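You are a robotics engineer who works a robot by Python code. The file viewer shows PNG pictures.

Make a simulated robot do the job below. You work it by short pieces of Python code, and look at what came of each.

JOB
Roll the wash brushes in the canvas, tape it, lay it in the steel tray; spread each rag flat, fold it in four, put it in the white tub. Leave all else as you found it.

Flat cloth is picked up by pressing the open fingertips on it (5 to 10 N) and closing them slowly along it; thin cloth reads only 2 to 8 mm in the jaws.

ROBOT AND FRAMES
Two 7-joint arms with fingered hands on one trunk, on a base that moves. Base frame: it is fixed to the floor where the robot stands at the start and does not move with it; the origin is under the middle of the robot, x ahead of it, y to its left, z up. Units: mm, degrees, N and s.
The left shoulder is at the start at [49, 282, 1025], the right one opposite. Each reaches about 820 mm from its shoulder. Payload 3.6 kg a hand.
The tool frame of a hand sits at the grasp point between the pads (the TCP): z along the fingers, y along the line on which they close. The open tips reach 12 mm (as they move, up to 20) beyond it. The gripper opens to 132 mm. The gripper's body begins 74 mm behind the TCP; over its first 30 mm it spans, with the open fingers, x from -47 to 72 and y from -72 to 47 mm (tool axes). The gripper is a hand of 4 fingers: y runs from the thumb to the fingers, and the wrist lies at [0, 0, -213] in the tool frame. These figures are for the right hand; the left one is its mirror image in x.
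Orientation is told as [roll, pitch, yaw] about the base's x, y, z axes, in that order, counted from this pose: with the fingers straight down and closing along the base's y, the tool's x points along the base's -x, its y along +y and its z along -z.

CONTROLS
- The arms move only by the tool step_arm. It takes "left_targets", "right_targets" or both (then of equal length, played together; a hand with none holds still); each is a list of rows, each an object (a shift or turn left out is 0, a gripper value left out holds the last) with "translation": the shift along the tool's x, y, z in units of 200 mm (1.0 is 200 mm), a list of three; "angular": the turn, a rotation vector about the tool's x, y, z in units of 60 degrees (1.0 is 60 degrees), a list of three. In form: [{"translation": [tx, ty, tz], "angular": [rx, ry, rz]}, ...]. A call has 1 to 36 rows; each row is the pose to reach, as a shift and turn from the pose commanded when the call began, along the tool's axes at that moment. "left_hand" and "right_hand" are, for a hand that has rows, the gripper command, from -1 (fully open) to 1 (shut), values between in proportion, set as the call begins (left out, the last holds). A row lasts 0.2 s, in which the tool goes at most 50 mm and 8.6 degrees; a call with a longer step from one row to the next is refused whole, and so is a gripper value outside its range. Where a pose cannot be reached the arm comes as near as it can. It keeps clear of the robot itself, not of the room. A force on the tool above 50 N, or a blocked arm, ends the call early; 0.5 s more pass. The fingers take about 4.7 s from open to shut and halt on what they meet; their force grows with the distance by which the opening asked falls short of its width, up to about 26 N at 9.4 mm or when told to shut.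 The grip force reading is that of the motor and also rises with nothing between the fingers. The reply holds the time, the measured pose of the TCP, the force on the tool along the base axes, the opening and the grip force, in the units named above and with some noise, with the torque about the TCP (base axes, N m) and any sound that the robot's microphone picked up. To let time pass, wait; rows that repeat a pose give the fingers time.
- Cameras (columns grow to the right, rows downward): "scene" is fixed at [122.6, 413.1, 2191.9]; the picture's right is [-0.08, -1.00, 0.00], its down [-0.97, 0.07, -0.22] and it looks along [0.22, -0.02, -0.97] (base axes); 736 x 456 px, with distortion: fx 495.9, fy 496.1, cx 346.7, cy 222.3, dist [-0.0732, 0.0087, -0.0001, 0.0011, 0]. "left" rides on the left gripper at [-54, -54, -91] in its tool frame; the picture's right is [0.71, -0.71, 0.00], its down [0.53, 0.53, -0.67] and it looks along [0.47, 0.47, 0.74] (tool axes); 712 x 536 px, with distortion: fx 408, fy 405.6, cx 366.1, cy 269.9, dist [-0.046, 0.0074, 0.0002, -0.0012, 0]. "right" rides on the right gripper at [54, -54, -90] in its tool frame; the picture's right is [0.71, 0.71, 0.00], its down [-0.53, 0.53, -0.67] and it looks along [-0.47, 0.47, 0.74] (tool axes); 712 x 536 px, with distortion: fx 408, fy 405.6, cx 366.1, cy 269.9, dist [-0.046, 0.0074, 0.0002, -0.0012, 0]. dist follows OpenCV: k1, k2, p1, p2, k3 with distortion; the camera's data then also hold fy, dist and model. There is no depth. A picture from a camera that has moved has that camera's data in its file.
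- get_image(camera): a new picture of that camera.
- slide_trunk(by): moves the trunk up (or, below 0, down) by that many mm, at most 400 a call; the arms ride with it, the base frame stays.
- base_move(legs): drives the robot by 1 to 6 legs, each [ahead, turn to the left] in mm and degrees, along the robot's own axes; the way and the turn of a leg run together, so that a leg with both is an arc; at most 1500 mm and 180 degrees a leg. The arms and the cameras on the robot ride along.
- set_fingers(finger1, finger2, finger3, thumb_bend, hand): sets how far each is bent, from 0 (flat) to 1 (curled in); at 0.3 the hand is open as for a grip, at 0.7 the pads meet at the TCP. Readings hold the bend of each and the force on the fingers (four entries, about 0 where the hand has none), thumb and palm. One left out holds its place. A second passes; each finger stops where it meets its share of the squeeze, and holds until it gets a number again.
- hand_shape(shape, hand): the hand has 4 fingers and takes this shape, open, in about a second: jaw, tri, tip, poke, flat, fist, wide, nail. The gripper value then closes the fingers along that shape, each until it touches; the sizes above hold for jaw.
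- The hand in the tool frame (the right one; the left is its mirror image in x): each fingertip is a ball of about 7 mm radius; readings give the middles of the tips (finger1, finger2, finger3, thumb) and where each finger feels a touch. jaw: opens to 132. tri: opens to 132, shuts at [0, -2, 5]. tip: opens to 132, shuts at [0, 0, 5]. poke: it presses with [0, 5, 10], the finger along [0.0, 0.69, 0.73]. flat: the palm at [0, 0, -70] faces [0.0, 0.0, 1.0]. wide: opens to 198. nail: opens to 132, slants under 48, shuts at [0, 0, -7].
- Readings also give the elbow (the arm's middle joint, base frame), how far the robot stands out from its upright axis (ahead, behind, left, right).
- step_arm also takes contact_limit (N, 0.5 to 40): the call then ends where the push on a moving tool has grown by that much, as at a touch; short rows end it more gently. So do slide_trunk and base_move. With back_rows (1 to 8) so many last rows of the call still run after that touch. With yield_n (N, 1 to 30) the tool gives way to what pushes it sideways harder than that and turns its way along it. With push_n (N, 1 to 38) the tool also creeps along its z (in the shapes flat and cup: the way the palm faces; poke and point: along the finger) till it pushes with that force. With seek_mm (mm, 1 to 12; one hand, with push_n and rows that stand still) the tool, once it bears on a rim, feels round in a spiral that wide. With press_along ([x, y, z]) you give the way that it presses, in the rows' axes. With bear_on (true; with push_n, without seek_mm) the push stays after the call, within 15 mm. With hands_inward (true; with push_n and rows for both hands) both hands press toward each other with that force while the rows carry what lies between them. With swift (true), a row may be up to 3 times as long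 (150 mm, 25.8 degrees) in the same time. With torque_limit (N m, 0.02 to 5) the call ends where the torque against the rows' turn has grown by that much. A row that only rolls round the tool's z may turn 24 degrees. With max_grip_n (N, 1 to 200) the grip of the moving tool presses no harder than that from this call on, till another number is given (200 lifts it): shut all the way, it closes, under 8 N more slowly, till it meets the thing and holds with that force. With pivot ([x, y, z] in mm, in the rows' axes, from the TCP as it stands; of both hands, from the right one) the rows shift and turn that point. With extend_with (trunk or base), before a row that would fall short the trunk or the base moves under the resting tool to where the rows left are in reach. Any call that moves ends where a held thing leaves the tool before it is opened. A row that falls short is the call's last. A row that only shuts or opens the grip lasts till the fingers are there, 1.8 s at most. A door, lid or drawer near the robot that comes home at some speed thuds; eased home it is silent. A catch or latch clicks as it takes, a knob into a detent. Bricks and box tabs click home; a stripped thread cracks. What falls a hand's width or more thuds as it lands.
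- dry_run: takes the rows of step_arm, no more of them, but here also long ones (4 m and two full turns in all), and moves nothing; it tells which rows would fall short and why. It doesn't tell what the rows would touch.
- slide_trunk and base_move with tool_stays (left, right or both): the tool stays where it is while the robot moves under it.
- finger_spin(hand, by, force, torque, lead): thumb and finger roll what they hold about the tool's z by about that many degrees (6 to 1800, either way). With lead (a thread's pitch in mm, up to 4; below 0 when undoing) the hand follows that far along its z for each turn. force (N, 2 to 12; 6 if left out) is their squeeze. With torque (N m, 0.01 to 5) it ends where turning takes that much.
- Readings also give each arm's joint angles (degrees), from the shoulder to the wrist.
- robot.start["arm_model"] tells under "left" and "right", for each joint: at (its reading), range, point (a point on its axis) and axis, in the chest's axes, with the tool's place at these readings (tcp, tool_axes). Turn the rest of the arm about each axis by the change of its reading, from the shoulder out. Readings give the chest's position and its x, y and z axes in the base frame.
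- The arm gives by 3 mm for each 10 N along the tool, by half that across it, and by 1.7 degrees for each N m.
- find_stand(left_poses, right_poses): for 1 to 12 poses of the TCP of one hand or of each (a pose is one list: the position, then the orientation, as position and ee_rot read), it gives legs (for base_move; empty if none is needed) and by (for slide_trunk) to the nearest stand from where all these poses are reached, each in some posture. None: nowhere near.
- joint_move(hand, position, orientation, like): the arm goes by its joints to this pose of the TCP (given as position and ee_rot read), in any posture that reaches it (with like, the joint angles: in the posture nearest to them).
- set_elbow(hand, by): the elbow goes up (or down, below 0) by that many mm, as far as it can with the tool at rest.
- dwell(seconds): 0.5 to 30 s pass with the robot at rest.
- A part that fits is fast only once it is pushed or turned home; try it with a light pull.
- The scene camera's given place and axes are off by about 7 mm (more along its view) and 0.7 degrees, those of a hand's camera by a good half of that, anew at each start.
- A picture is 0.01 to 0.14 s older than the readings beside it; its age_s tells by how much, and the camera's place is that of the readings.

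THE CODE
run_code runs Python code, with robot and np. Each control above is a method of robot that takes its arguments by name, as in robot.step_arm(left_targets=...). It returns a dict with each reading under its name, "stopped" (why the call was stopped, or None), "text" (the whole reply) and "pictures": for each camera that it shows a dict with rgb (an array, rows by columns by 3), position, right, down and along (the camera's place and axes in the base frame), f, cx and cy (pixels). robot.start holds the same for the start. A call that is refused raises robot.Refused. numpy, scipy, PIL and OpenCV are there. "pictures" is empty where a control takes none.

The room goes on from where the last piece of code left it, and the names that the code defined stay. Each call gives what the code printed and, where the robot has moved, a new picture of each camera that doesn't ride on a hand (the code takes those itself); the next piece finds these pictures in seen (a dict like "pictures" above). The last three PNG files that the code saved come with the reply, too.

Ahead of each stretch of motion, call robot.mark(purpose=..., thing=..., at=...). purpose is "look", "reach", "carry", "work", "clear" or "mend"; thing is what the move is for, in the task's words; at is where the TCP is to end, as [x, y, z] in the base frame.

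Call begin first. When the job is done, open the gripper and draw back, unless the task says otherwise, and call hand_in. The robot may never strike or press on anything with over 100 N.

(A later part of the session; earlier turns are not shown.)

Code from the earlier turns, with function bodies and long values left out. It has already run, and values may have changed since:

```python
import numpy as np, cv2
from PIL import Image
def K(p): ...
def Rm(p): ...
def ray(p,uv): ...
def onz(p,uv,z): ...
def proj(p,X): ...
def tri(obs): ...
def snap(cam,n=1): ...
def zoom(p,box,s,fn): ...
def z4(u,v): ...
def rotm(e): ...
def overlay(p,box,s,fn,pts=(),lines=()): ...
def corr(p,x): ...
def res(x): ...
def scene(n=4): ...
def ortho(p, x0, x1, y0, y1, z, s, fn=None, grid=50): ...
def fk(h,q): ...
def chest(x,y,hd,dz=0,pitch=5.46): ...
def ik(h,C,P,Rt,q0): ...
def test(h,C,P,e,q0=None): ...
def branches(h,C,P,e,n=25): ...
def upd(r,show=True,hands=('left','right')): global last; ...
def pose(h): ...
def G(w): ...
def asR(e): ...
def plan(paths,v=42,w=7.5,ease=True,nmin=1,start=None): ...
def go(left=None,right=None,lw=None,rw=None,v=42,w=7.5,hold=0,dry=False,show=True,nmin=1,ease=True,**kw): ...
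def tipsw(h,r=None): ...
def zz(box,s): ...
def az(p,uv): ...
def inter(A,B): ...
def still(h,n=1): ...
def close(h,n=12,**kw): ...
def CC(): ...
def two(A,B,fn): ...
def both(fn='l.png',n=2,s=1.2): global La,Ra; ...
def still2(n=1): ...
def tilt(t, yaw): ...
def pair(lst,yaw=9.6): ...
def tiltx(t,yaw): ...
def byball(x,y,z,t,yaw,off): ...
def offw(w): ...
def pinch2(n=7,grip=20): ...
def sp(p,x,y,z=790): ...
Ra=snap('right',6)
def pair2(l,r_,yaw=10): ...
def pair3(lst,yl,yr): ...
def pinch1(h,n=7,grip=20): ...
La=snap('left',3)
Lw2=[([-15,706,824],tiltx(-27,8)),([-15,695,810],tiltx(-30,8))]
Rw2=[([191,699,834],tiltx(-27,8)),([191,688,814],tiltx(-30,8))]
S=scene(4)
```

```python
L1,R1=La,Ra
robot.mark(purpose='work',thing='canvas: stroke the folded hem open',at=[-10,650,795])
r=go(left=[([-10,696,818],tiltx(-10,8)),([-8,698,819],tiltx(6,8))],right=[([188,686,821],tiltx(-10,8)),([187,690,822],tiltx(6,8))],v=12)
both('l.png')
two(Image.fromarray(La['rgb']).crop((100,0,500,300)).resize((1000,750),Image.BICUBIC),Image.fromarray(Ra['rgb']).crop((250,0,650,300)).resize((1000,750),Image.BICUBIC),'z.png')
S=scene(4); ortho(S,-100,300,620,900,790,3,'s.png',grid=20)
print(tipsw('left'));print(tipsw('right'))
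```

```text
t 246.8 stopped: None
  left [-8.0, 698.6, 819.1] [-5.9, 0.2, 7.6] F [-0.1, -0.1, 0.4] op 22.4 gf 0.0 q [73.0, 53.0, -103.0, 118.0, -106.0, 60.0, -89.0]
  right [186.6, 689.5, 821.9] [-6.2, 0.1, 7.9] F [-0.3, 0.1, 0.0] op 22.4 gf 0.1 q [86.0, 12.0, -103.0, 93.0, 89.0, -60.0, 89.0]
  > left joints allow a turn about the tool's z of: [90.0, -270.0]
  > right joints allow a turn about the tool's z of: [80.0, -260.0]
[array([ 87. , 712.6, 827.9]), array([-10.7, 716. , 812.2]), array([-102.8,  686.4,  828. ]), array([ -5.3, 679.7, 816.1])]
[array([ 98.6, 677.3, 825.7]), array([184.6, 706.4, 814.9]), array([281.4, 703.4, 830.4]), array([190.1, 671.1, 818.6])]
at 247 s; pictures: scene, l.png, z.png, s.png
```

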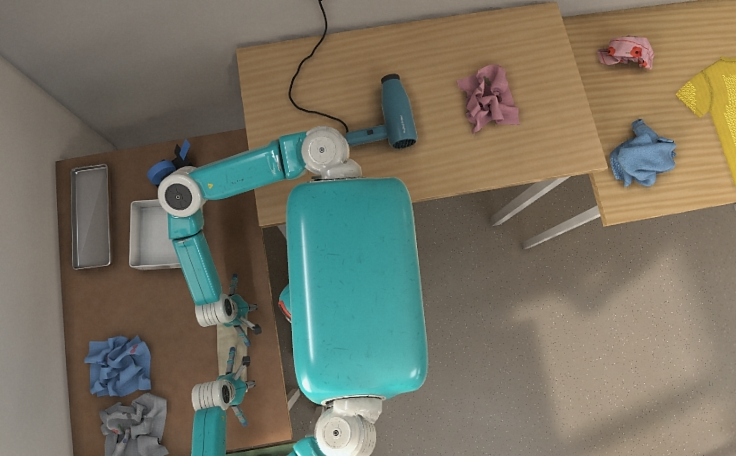

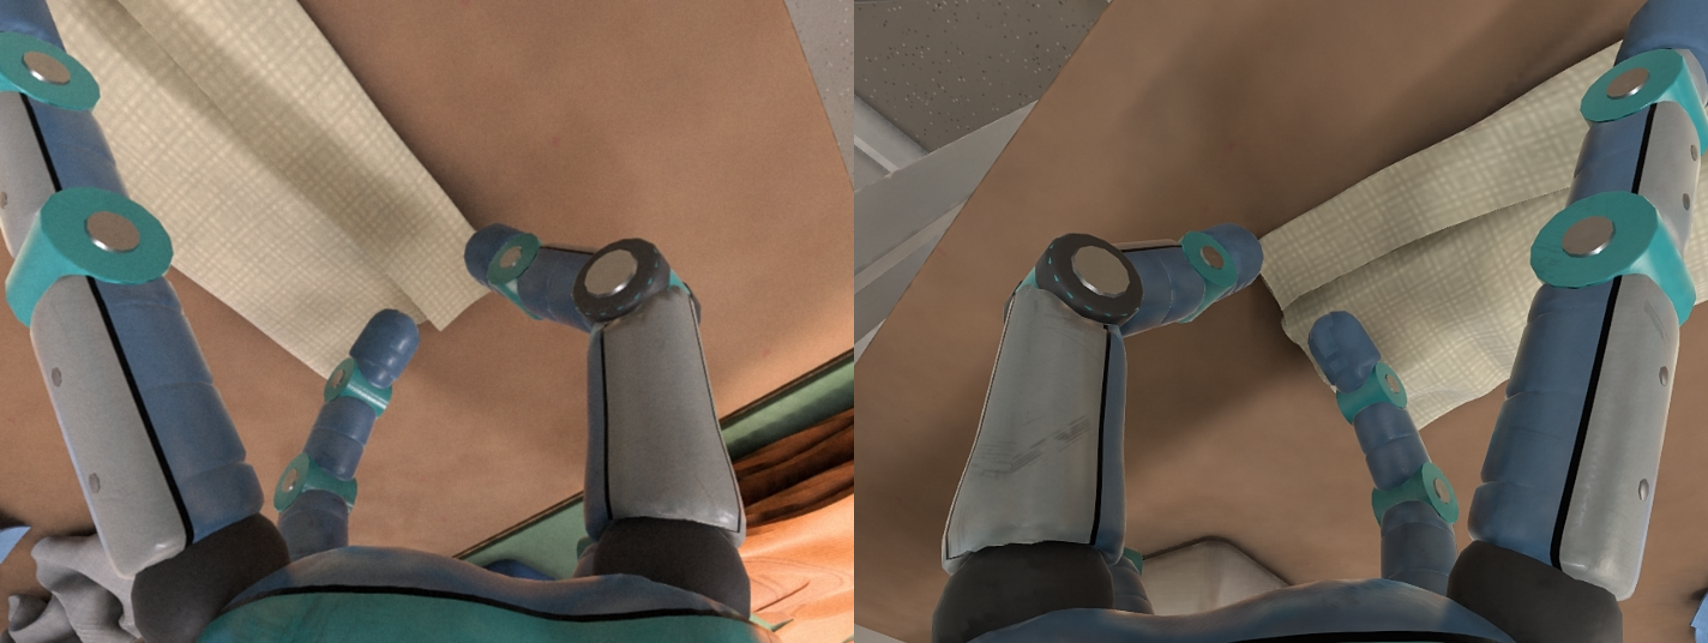

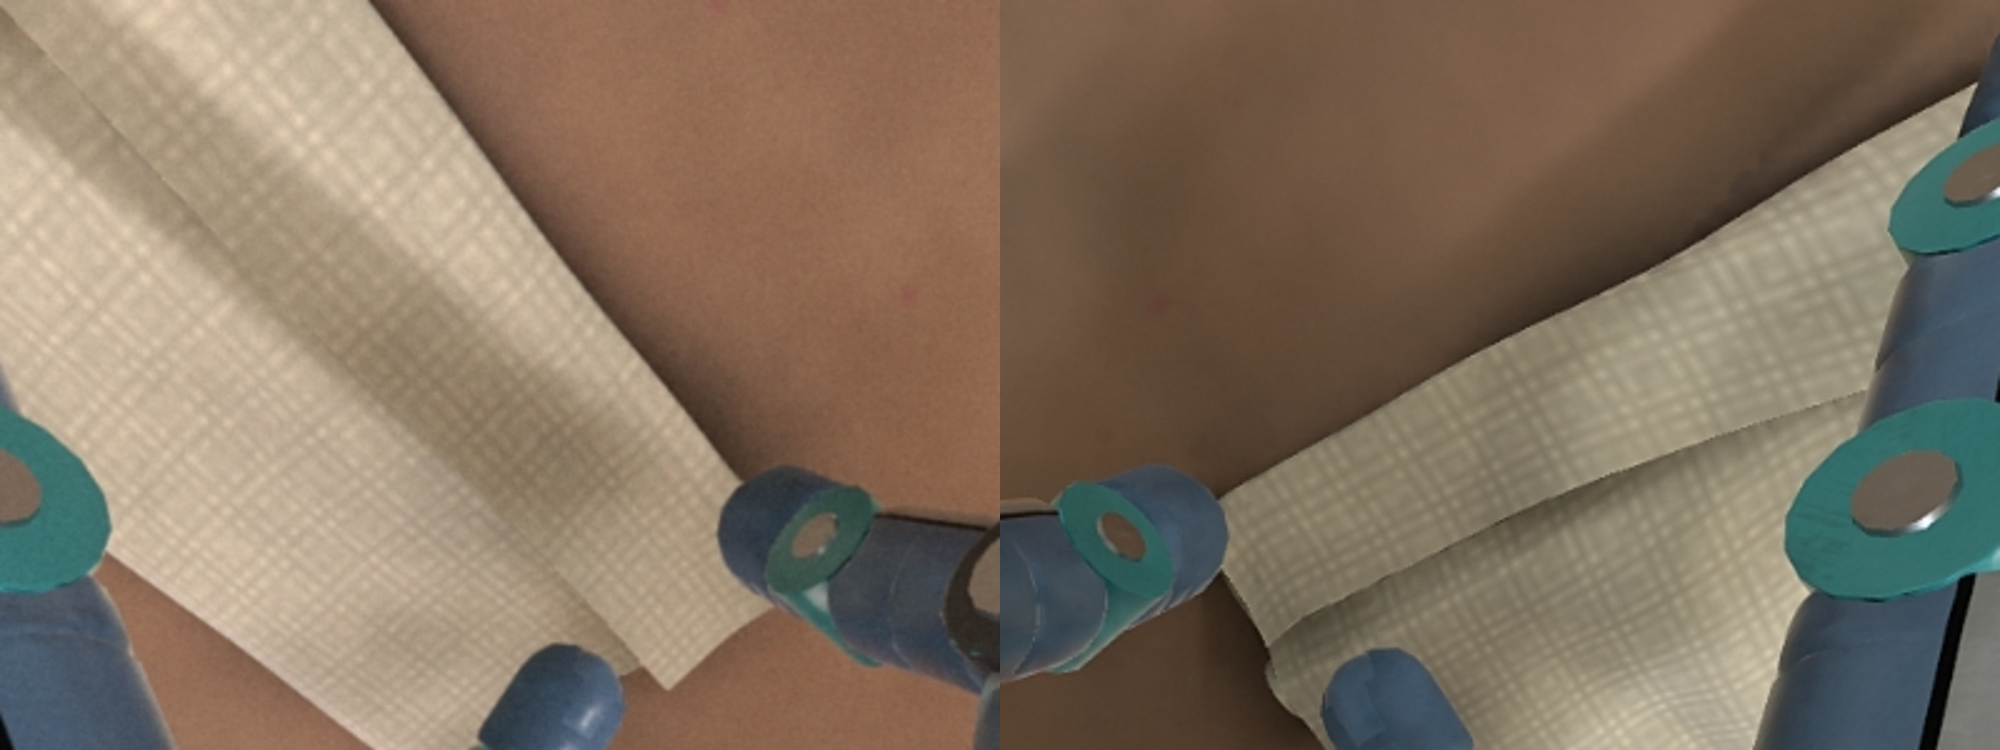

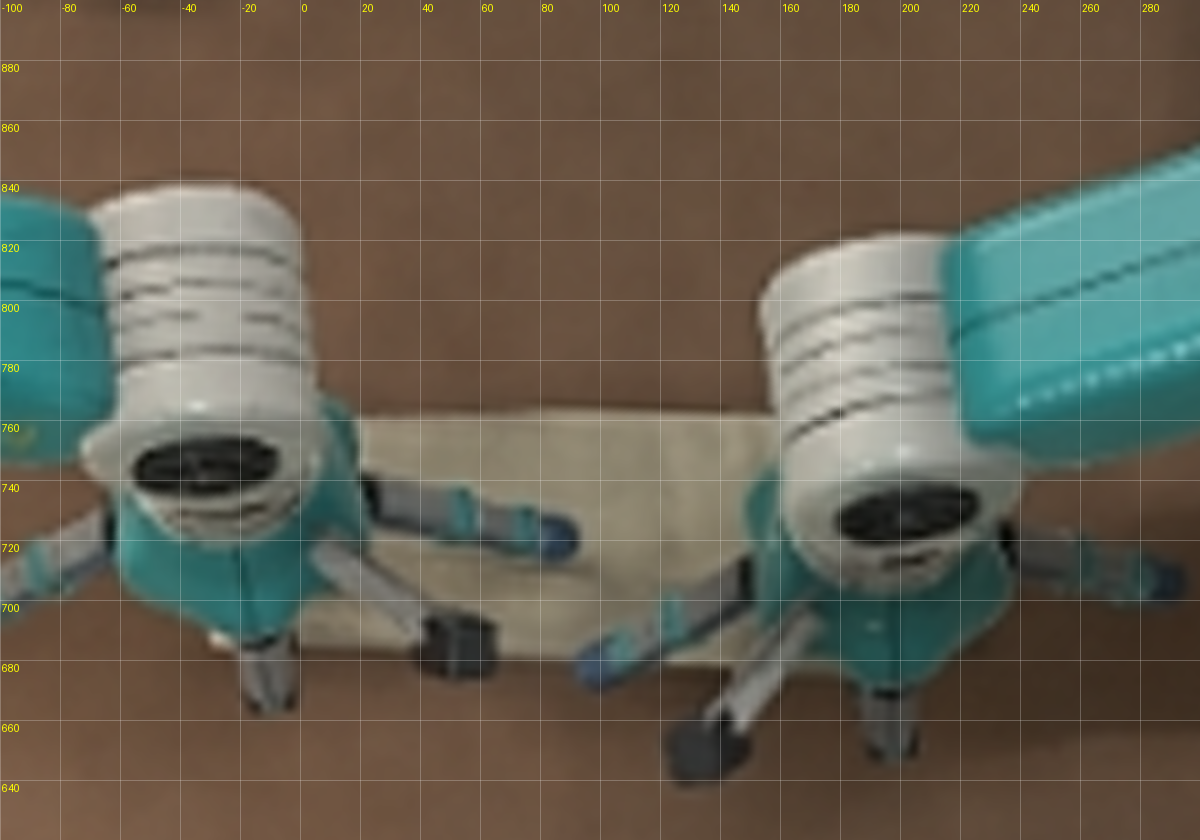

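```python
print('L corner',tri([(L1,(60+746/2.5,652/2.5)),(La,(100+668/2.5,689/2.5))]))
print('R corner',tri([(R1,(300+(1140-1000)/2.5,20+602/2.5)),(Ra,(250+(1268-1000)/2.5,645/2.5))]))
print('R fold corner',tri([(R1,(300+(1062-1000)/2.5,20+510/2.5)),(Ra,(250+(1195-1000)/2.5,520/2.5))]))
for z in (790,795,800):
    print(z,'L edge',[onz(La,(100+u/2.5,v/2.5),z).round() for u,v in((668,689),(430,450),(140,150))],'fold',[onz(La,(100+u/2.5,v/2.5),z).round() for u,v in((730,470),(560,250),(380,10))])
    print(z,'L1 edge',[onz(L1,(60+u/2.5,v/2.5),z).round() for u,v in((746,652),(560,510),(380,370))],'fold',[onz(L1,(60+u/2.5,v/2.5),z).round() for u,v in((897,630),(700,360),(410,10))])
    print(z,'R edge',[onz(Ra,(250+(u-1000)/2.5,v/2.5),z).round() for u,v in((1268,645),(1500,520),(1850,393))],'fold',[onz(Ra,(250+(u-1000)/2.5,v/2.5),z).round() for u,v in((1230,490),(1500,340),(1960,90))])
    print(z,'R1 edge',[onz(R1,(300+(u-1000)/2.5,20+v/2.5),z).round() for u,v in((1140,602),(1400,470),(1750,303))],'fold',[onz(R1,(300+(u-1000)/2.5,20+v/2.5),z).round() for u,v in((1105,460),(1400,290),(1850,15))])
```

```text
L corner (array([-31. , 713.8, 792.1]), [0.8, 0.8])
R corner (array([204. , 703.3, 792.1]), [0.1, 0.1])
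R fold corner (array([200.8, 682. , 787. ]), [0.9, 0.9])
790 L edge [array([-33., 714., 790.]), array([ 19., 714., 790.]), array([ 64., 712., 790.])] fold [array([ -9., 685., 790.]), array([ 27., 684., 790.]), array([ 57., 682., 790.])]
790 L1 edge [array([-32., 717., 790.]), array([  3., 721., 790.]), array([ 30., 724., 790.])] fold [array([-33., 689., 790.]), array([ 14., 683., 790.]), array([ 53., 681., 790.])]
790 R edge [array([205., 704., 790.]), array([165., 705., 790.]), array([119., 714., 790.])] fold [array([193., 680., 790.]), array([152., 683., 790.]), array([ 98., 687., 790.])]
790 R1 edge [array([205., 707., 790.]), array([164., 715., 790.]), array([113., 727., 790.])] fold [array([189., 675., 790.]), array([150., 681., 790.]), array([100., 686., 790.])]
795 L edge [array([-30., 712., 795.]), array([ 20., 712., 795.]), array([ 63., 710., 795.])] fold [array([ -6., 684., 795.]), array([ 28., 683., 795.]), array([ 57., 682., 795.])]
795 L1 edge [array([-27., 709., 795.]), array([  6., 713., 795.]), array([ 32., 716., 795.])] fold [array([-27., 684., 795.]), array([ 17., 678., 795.]), array([ 53., 676., 795.])]
795 R edge [array([203., 702., 795.]), array([164., 703., 795.]), array([120., 711., 795.])] fold [array([191., 679., 795.]), array([152., 681., 795.]), array([ 99., 685., 795.])]
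795 R1 edge [array([202., 699., 795.]), array([163., 706., 795.]), array([116., 717., 795.])] fold [array([186., 669., 795.]), array([150., 674., 795.]), array([103., 679., 795.])]
800 L edge [array([-27., 710., 800.]), array([ 21., 709., 800.]), array([ 63., 708., 800.])] fold [array([ -4., 683., 800.]), array([ 29., 682., 800.]), array([ 56., 681., 800.])]
800 L1 edge [array([-21., 702., 800.]), array([  9., 706., 800.]), array([ 33., 708., 800.])] fold [array([-21., 678., 800.]), array([ 19., 673., 800.]), array([ 53., 671., 800.])]
800 R edge [array([200., 699., 800.]), array([163., 700., 800.]), array([121., 708., 800.])] fold [array([189., 677., 800.]), array([151., 680., 800.]), array([101., 684., 800.])]
800 R1 edge [array([198., 690., 800.]), array([162., 697., 800.]), array([118., 708., 800.])] fold [array([183., 663., 800.]), array([150., 668., 800.]), array([106., 672., 800.])]
at 247 s; pictures: none, as the robot has not moved
```

```python
off=np.array([2.7,-17.4,6.9]); Rt=tiltx(6,8)
Lp=[(-10,719,804),(-10,713,797),(-10,700,794.5),(-10,685,791),(-10,665,789),(-10,643,789),(-10,636,803)]
Rp=[(187,709,806),(187,703,798),(187,692,795.5),(187,678,793),(187,658,791.5),(187,636,791.5),(187,629,805)]
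r=go(left=[(np.array(p)+off,Rt) for p in Lp],right=[(np.array(p)+off,Rt) for p in Rp],v=9)
both('l.png')
S=scene(4); ortho(S,-100,300,600,880,785,3,'s.png',grid=20)
```

```text
t 249.9 stopped: None
  left [-7.2, 617.8, 810.2] [-6.2, -0.3, 8.2] F [-0.1, -0.2, 0.4] op 22.4 gf 0.0 q [68.0, 54.0, -106.0, 131.0, -120.0, 62.0, -74.0]
  right [190.1, 611.9, 811.3] [-5.6, 0.0, 7.9] F [-0.2, 0.0, -0.1] op 22.4 gf 0.2 q [86.0, 8.0, -106.0, 105.0, 79.0, -59.0, 107.0]
  > left joints allow a turn about the tool's z of: [140.0, -290.0]
  > right joints allow a turn about the tool's z of: [70.0, -280.0]
at 250 s; pictures: scene, l.png, s.png
```

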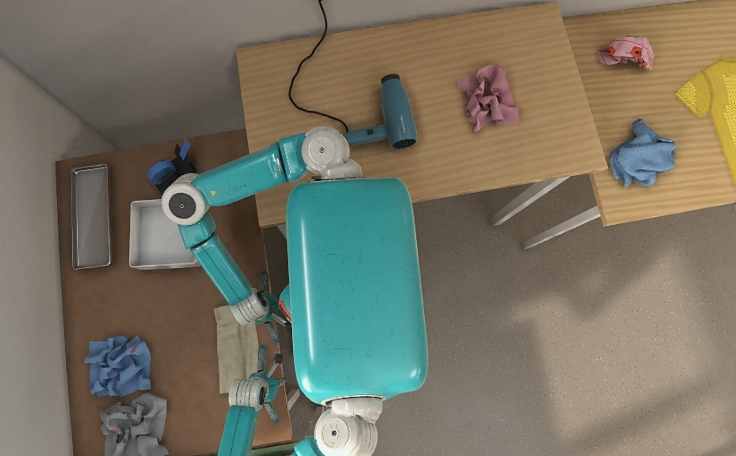

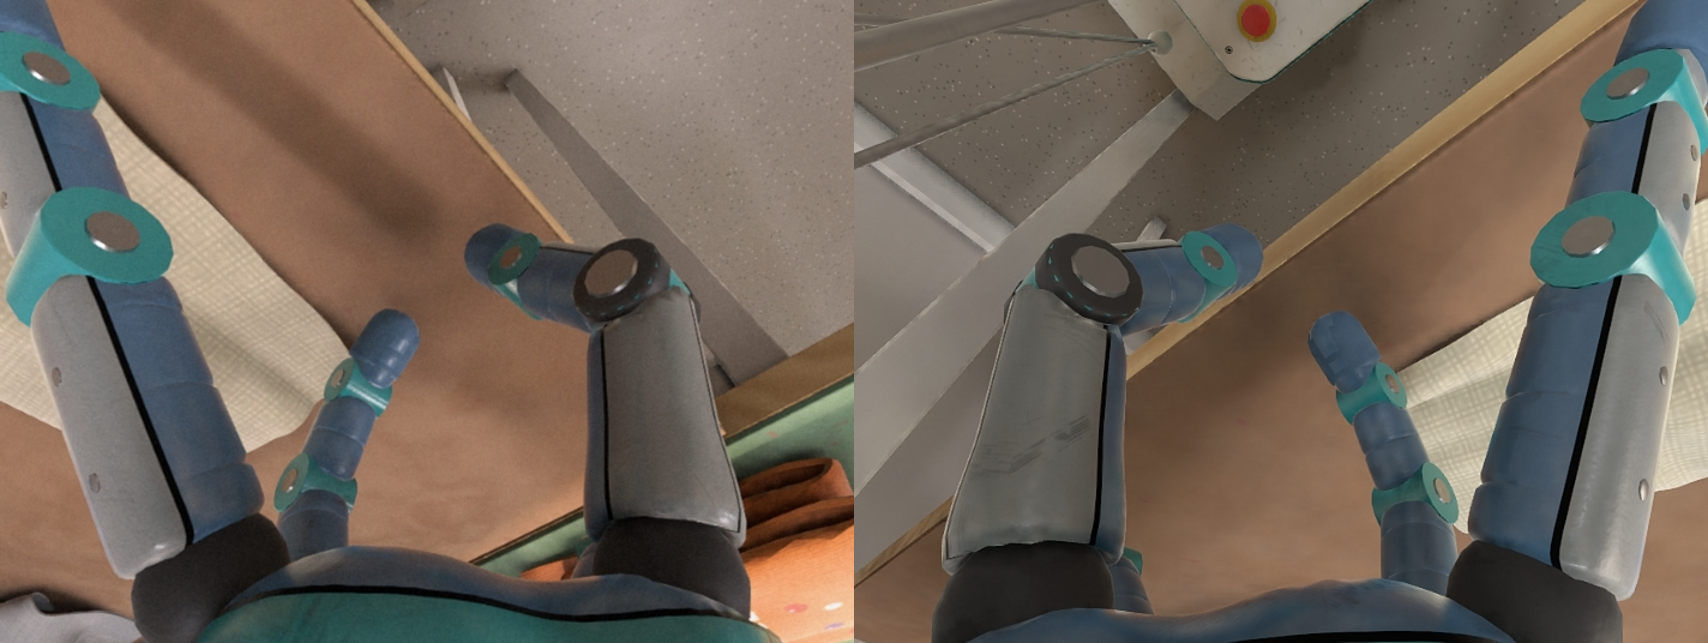

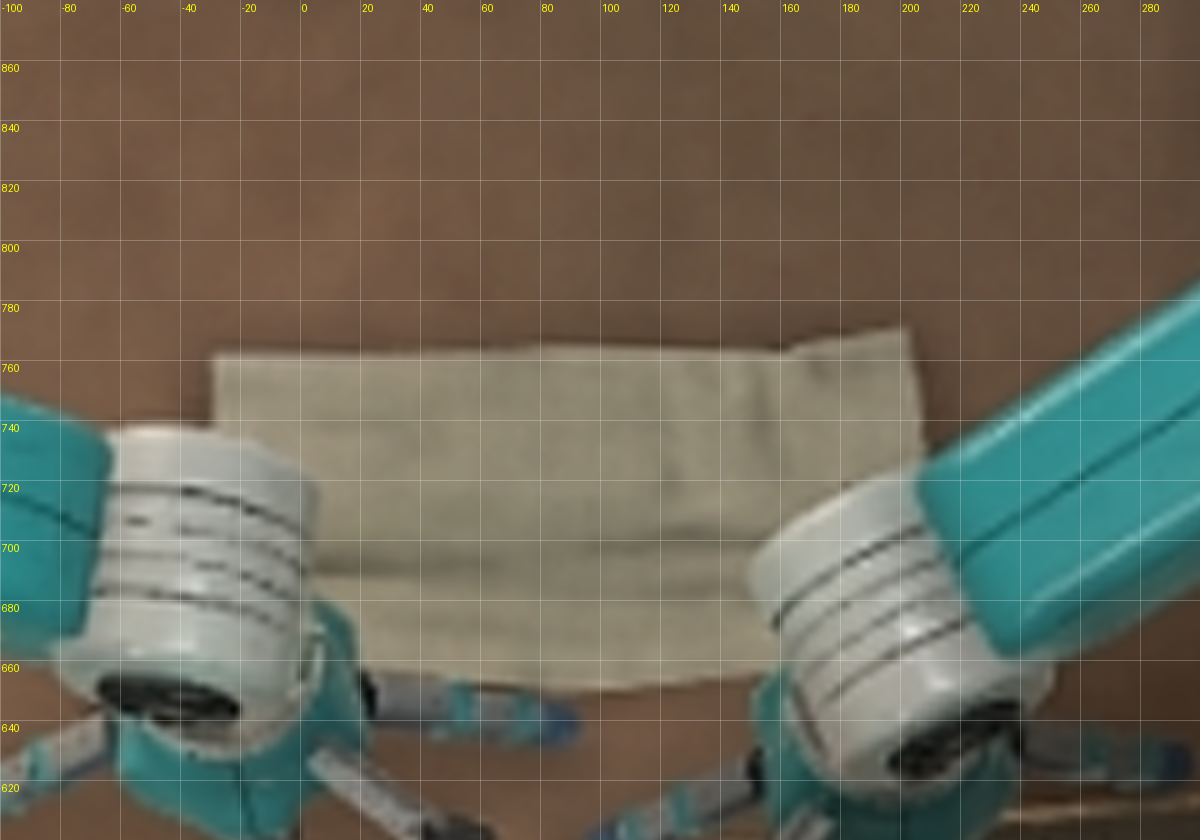

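```python
robot.mark(purpose='reach',thing='canvas roll: rear edge at both ends',at=[-12,700,800])
r=go(left=[([-9,640,824],tiltx(3,8)),([-12,690,822],tiltx(-3,6)),([-13,699,811],tiltx(-4,6))],right=[([191,640,826],tiltx(3,8)),([193,696,824],tiltx(-3,6)),([193,705,813],tiltx(-4,6))],lw=28,rw=28,v=20)
both('l.png')
two(ortho(La,-70,90,620,780,786,5,grid=20),ortho(Ra,90,250,620,780,789,5,grid=20),'o.png')
print(tipsw('left'));print(tipsw('right'))
```

```text
t 251.7 stopped: None
  left [-13.2, 698.9, 811.1] [4.2, 0.1, 6.0] F [0.1, 0.1, 0.6] op 28.0 gf 0.0 q [71.0, 53.0, -105.0, 124.0, -124.0, 62.0, -78.0]
  right [193.0, 704.9, 813.6] [3.9, -0.4, 6.2] F [0.0, 0.2, 0.0] op 28.0 gf 0.0 q [88.0, 12.0, -107.0, 97.0, 76.0, -58.0, 102.0]
  > left joints allow a turn about the tool's z of: [130.0, -310.0]
  > right joints allow a turn about the tool's z of: [120.0, -270.0]
[array([ 82.3, 708.7, 820.1]), array([-16. , 719.9, 807.6]), array([-108.2,  687.9,  819.8]), array([-10.5, 678.5, 804.3])]
[array([104.7, 694.7, 816.5]), array([190.5, 725.6, 810.2]), array([288.3, 714.5, 822.9]), array([195.8, 684.1, 807.3])]
at 252 s; pictures: scene, l.png, o.png
```

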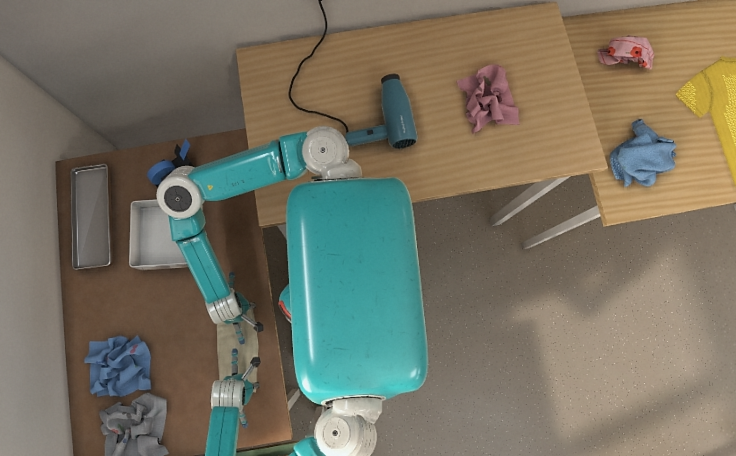

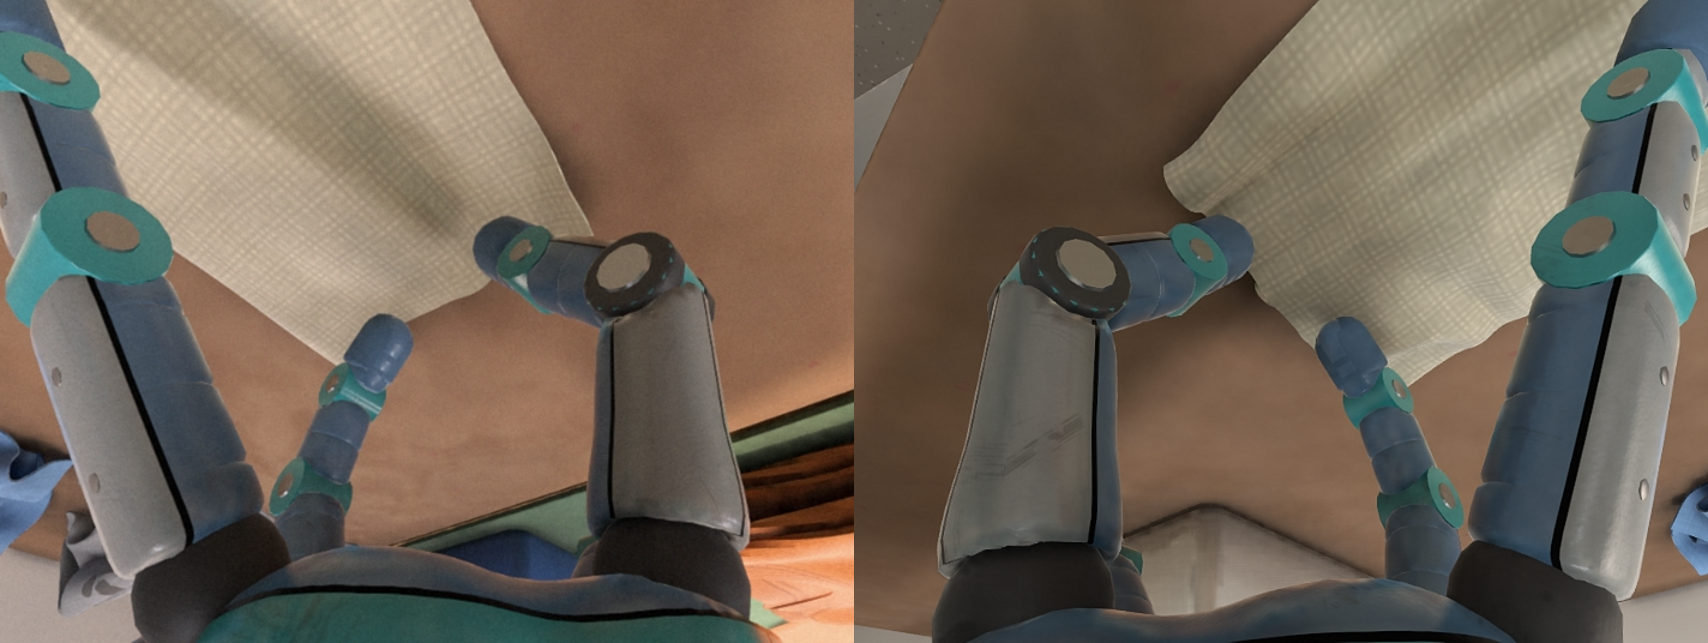

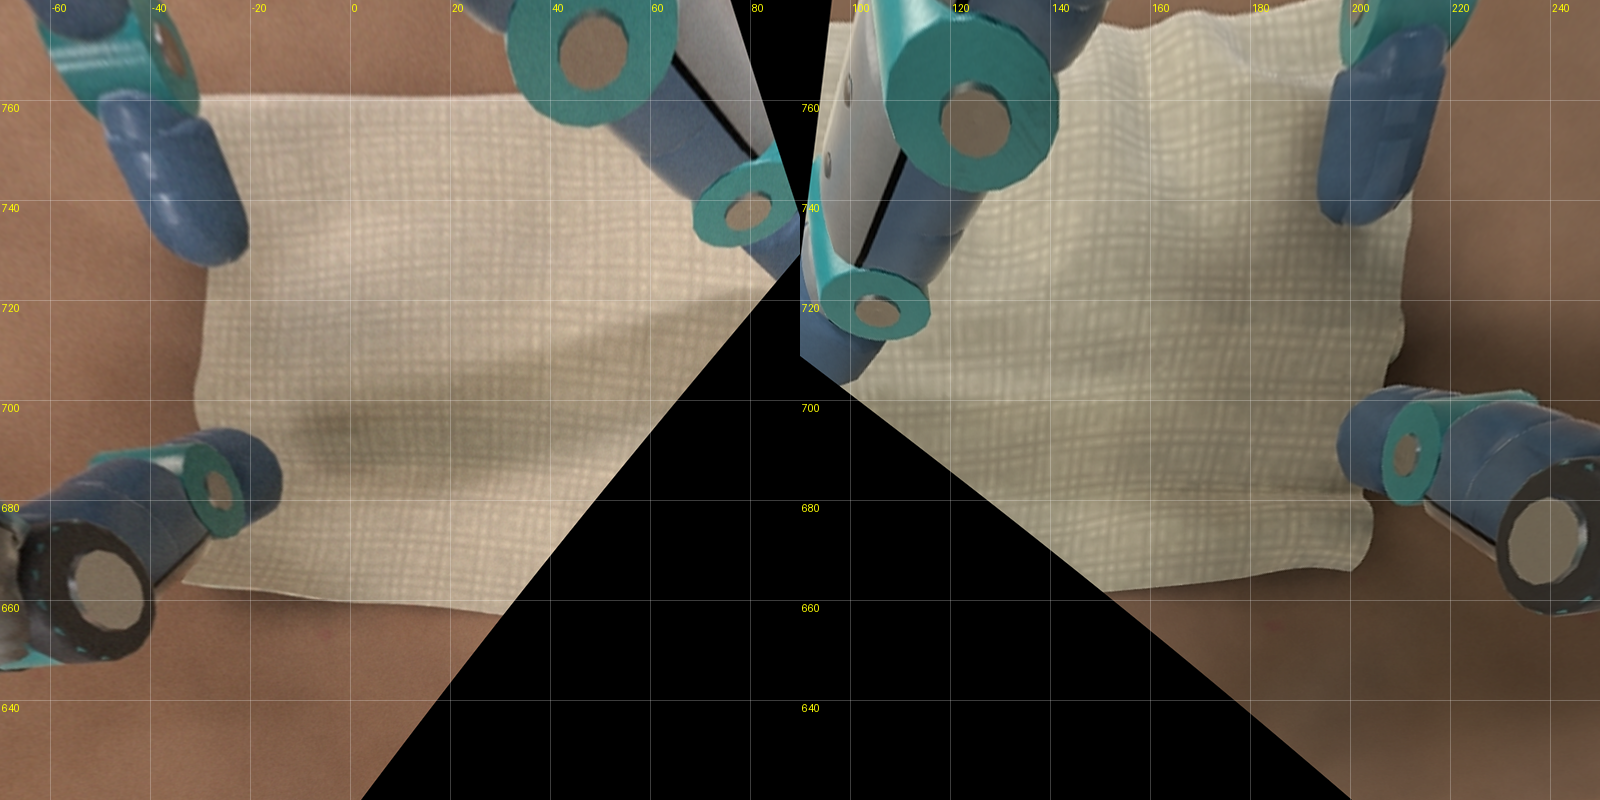

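```python
r=go(left=[([-14,698,797],[4,-3,4])],right=[([192,705,801],[4,3,0])],v=6)
r=upd(robot.step_arm(**still2(4),push_n=7))
print(tipsw('left'));print(tipsw('right')); print(r.get('left_touch'),r.get('right_touch'),r['left_wrist_torque'],r['right_wrist_torque'])
both('l.png')
```

```text
t 253.1 stopped: None
  left [-14.1, 698.1, 796.8] [3.8, -3.0, 3.9] F [0.0, -0.7, 0.4] op 28.0 gf 0.1 q [69.0, 54.0, -105.0, 122.0, -126.0, 57.0, -82.0]
  right [191.2, 706.3, 803.7] [4.1, 3.6, -0.1] F [0.4, 0.6, 5.3] op 29.4 gf 0.0 q [85.0, 13.0, -107.0, 98.0, 71.0, -55.0, 109.0]
  > left joints allow a turn about the tool's z of: [130.0, -320.0]
  > right joints allow a turn about the tool's z of: [110.0, -250.0]
t 254.4 stopped: None
  left [-13.7, 698.3, 793.9] [3.7, -3.0, 3.8] F [-0.8, -0.8, 6.0] op 29.0 gf 0.1 q [68.0, 54.0, -105.0, 122.0, -126.0, 57.0, -82.0]
  right [191.4, 705.7, 804.6] [4.2, 3.6, -0.1] F [1.2, 0.1, 7.5] op 27.3 gf 0.1 q [86.0, 13.0, -107.0, 98.0, 71.0, -55.0, 109.0]
  > left joints allow a turn about the tool's z of: [130.0, -320.0]
  > right joints allow a turn about the tool's z of: [110.0, -260.0]
[array([ 81.5, 704.4, 808.1]), array([-15.5, 719.4, 790.2]), array([-109.3,  691. ,  797.4]), array([-12.6, 678.7, 788.9])]
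[array([102.9, 705.2, 813.7]), array([191.6, 726.5, 800.5]), array([287.6, 704.7, 807.2]), array([191.5, 684.7, 798.1])]
[None, None, None, [3.6, -21.1, 12.4]] None [-0.07, -0.02, -0.02] [0.13, 0.02, -0.02]
at 254 s; pictures: scene, l.png
```

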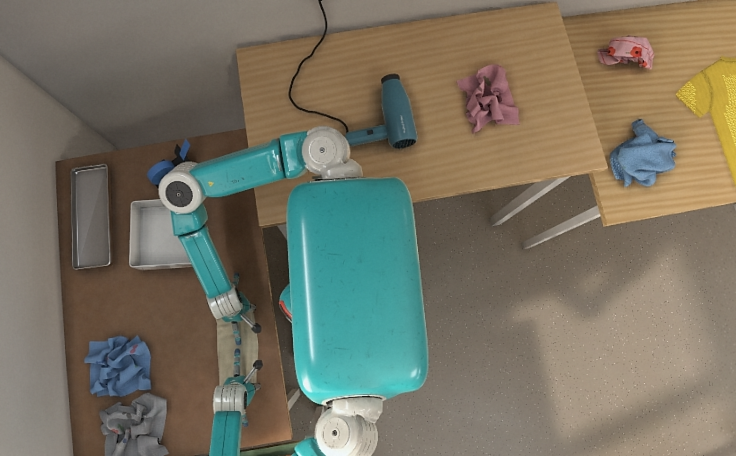

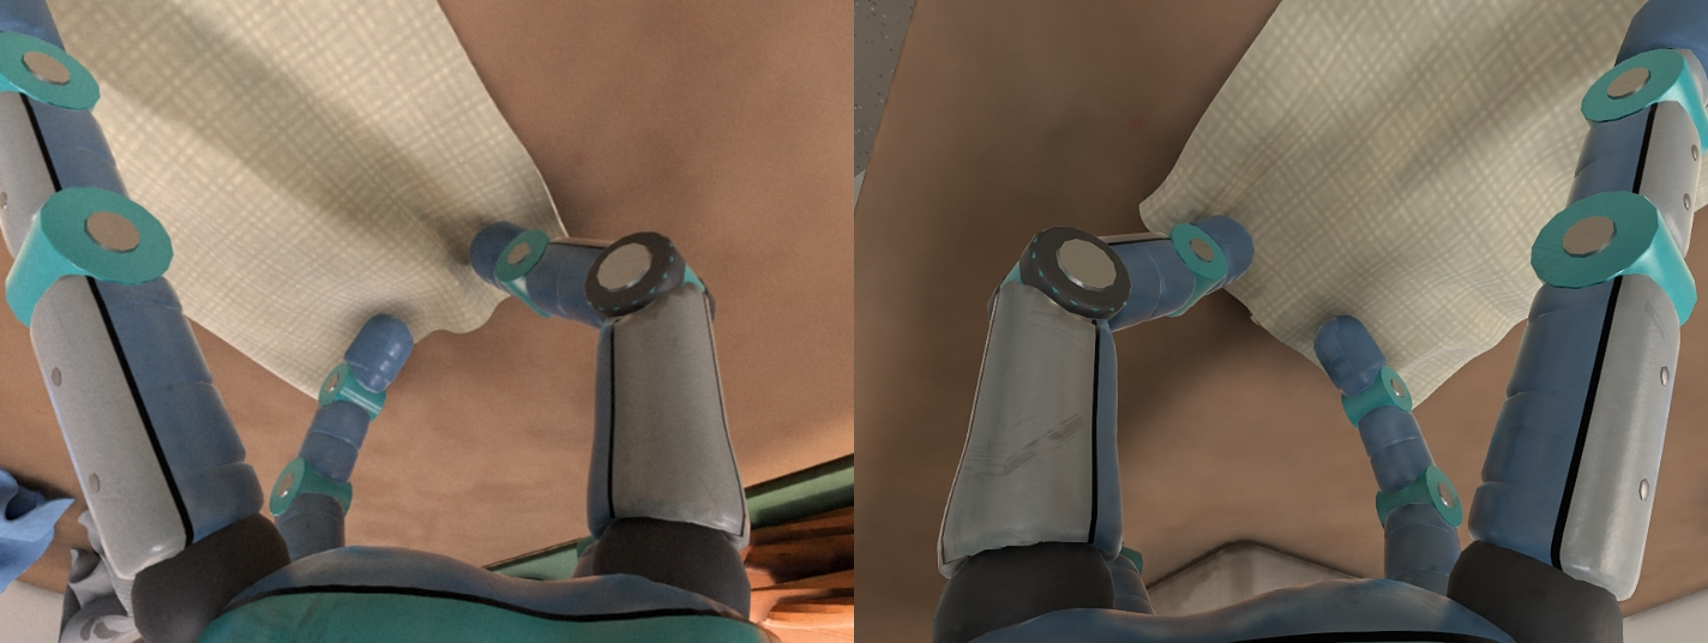

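```python
PLn,RLn=pose('left')
r=go(left=[(PLn,RLn)],right=[([192,703,800],[14,3,0])],v=4,w=4)
r=pinch2()
print(tipsw('left'));print(tipsw('right'))
both('l.png')
S=scene(4); ortho(S,-100,300,600,880,788,3,'s.png',grid=20)
```

```text
t 255.8 stopped: None
  left [-13.7, 699.0, 794.6] [3.7, -3.0, 3.8] F [-1.3, 0.0, 7.7] op 27.6 gf 0.0 q [68.0, 54.0, -105.0, 122.0, -126.0, 57.0, -82.0]
  right [191.3, 701.6, 800.5] [14.0, 3.0, 0.0] F [0.8, -0.9, 9.7] op 28.3 gf 0.0 q [86.0, 10.0, -110.0, 102.0, 57.0, -61.0, 124.0]
  > left joints allow a turn about the tool's z of: [130.0, -320.0]
  > right joints allow a turn about the tool's z of: [120.0, -80.0]
t 259.7 stopped: None
  left [-13.2, 698.8, 794.0] [4.0, -3.1, 3.8] F [0.3, -0.5, 7.5] op 0.0 gf 20.2 q [68.0, 54.0, -105.0, 122.0, -127.0, 57.0, -82.0]
  right [191.6, 702.6, 800.4] [14.0, 2.9, -0.1] F [-0.1, 0.9, 7.5] op 6.6 gf 20.2 q [86.0, 10.0, -110.0, 102.0, 57.0, -61.0, 124.0]
  > left joints allow a turn about the tool's z of: [130.0, -320.0]
  > right joints allow a turn about the tool's z of: [120.0, -80.0]
[array([ 68.3, 704.3, 797.1]), array([-13.6, 706.8, 788.5]), array([-92.6, 693.6, 787.7]), array([-13.3, 693.8, 789.9])]
[array([110.7, 703.2, 802.7]), array([191.2, 718.4, 800.8]), array([269.2, 702.7, 793.1]), array([191.6, 705. , 798. ])]
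at 260 s; pictures: scene, l.png, s.png
```

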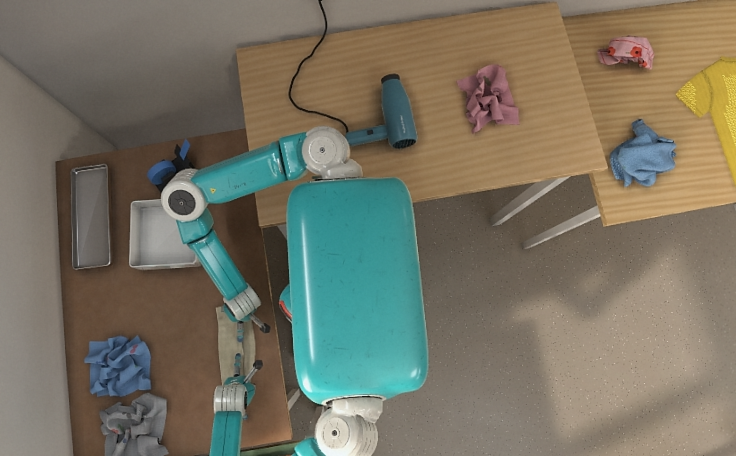

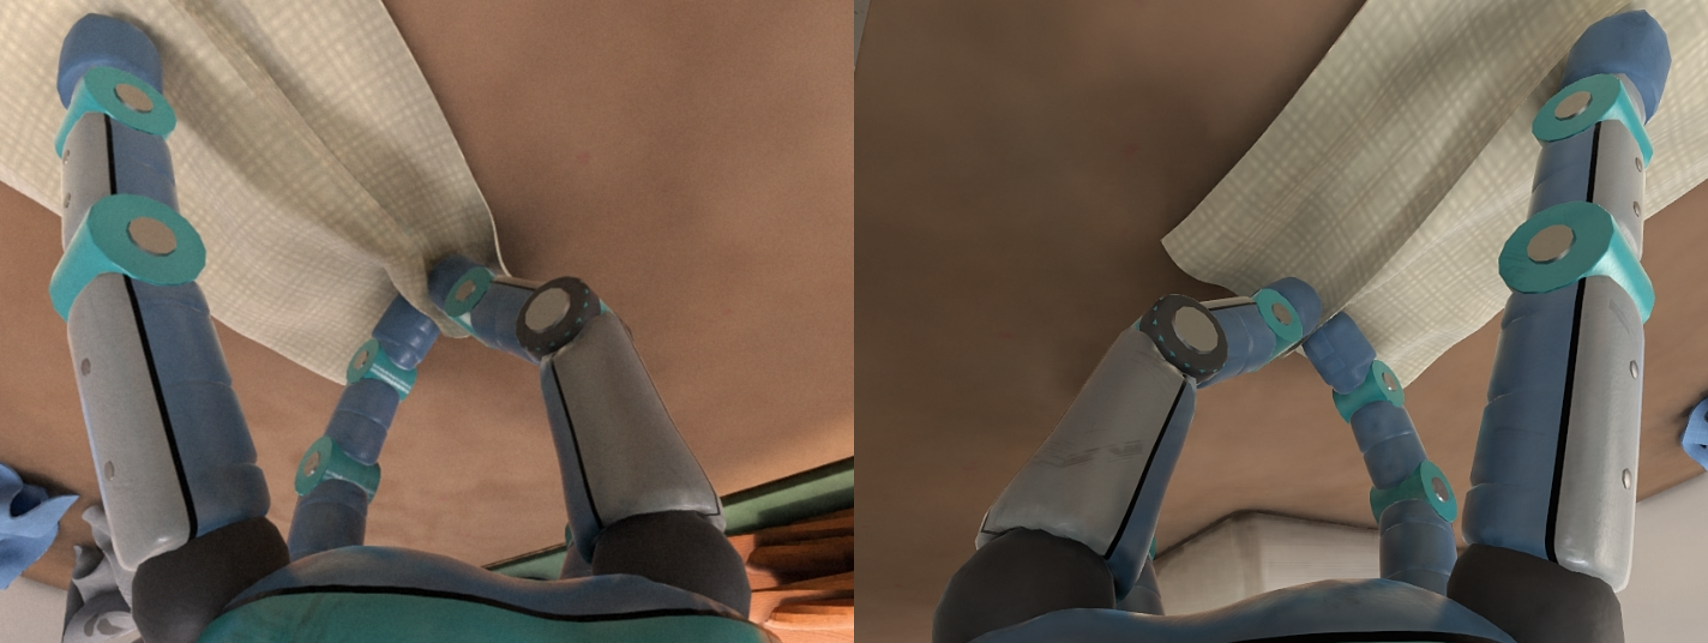

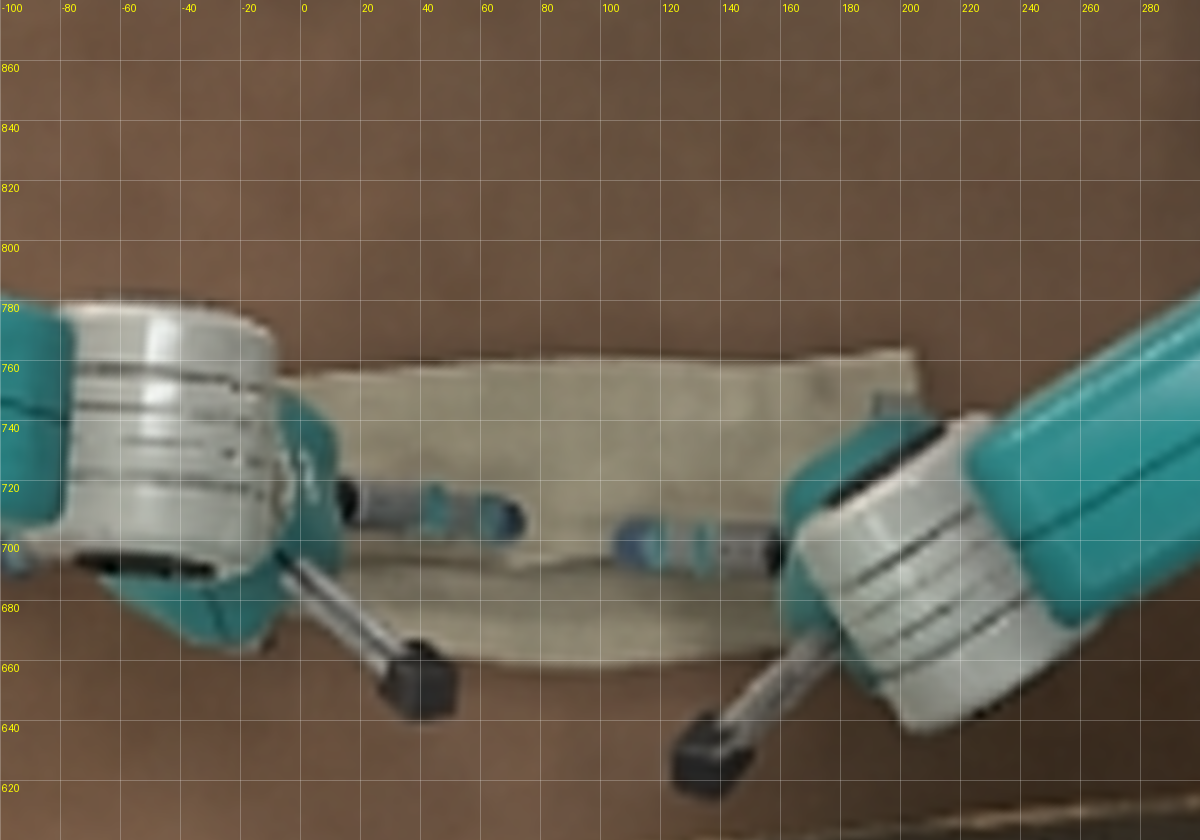

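```python
robot.mark(purpose='work',thing='canvas roll: turn it over forward',at=[-13,815,800])
r=go(left=[([-13,703,816],[4,-1,4])],right=[([192,707,822],[10,1,1])],v=7)
both('l.png')
two(Image.fromarray(La['rgb']).crop((200,80,520,380)).resize((960,900),Image.BICUBIC),Image.fromarray(Ra['rgb']).crop((200,80,520,380)).resize((960,900),Image.BICUBIC),'z.png')
S=scene(4); ortho(S,-100,300,600,880,788,3,'s.png',grid=20)
```

```text
t 261.4 stopped: None
  left [-13.6, 702.5, 813.9] [3.6, -1.0, 4.1] F [0.0, -0.2, -0.3] op 0.0 gf 20.0 q [71.0, 54.0, -104.0, 124.0, -123.0, 60.0, -82.0]
  right [192.2, 706.4, 818.0] [9.6, 1.0, 1.4] F [0.1, 0.3, -0.4] op 5.6 gf 20.1 q [88.0, 12.0, -107.0, 101.0, 67.0, -60.0, 115.0]
  > left joints allow a turn about the tool's z of: [130.0, -310.0]
  > right joints allow a turn about the tool's z of: [110.0, -140.0]
at 261 s; pictures: scene, l.png, z.png, s.png
```

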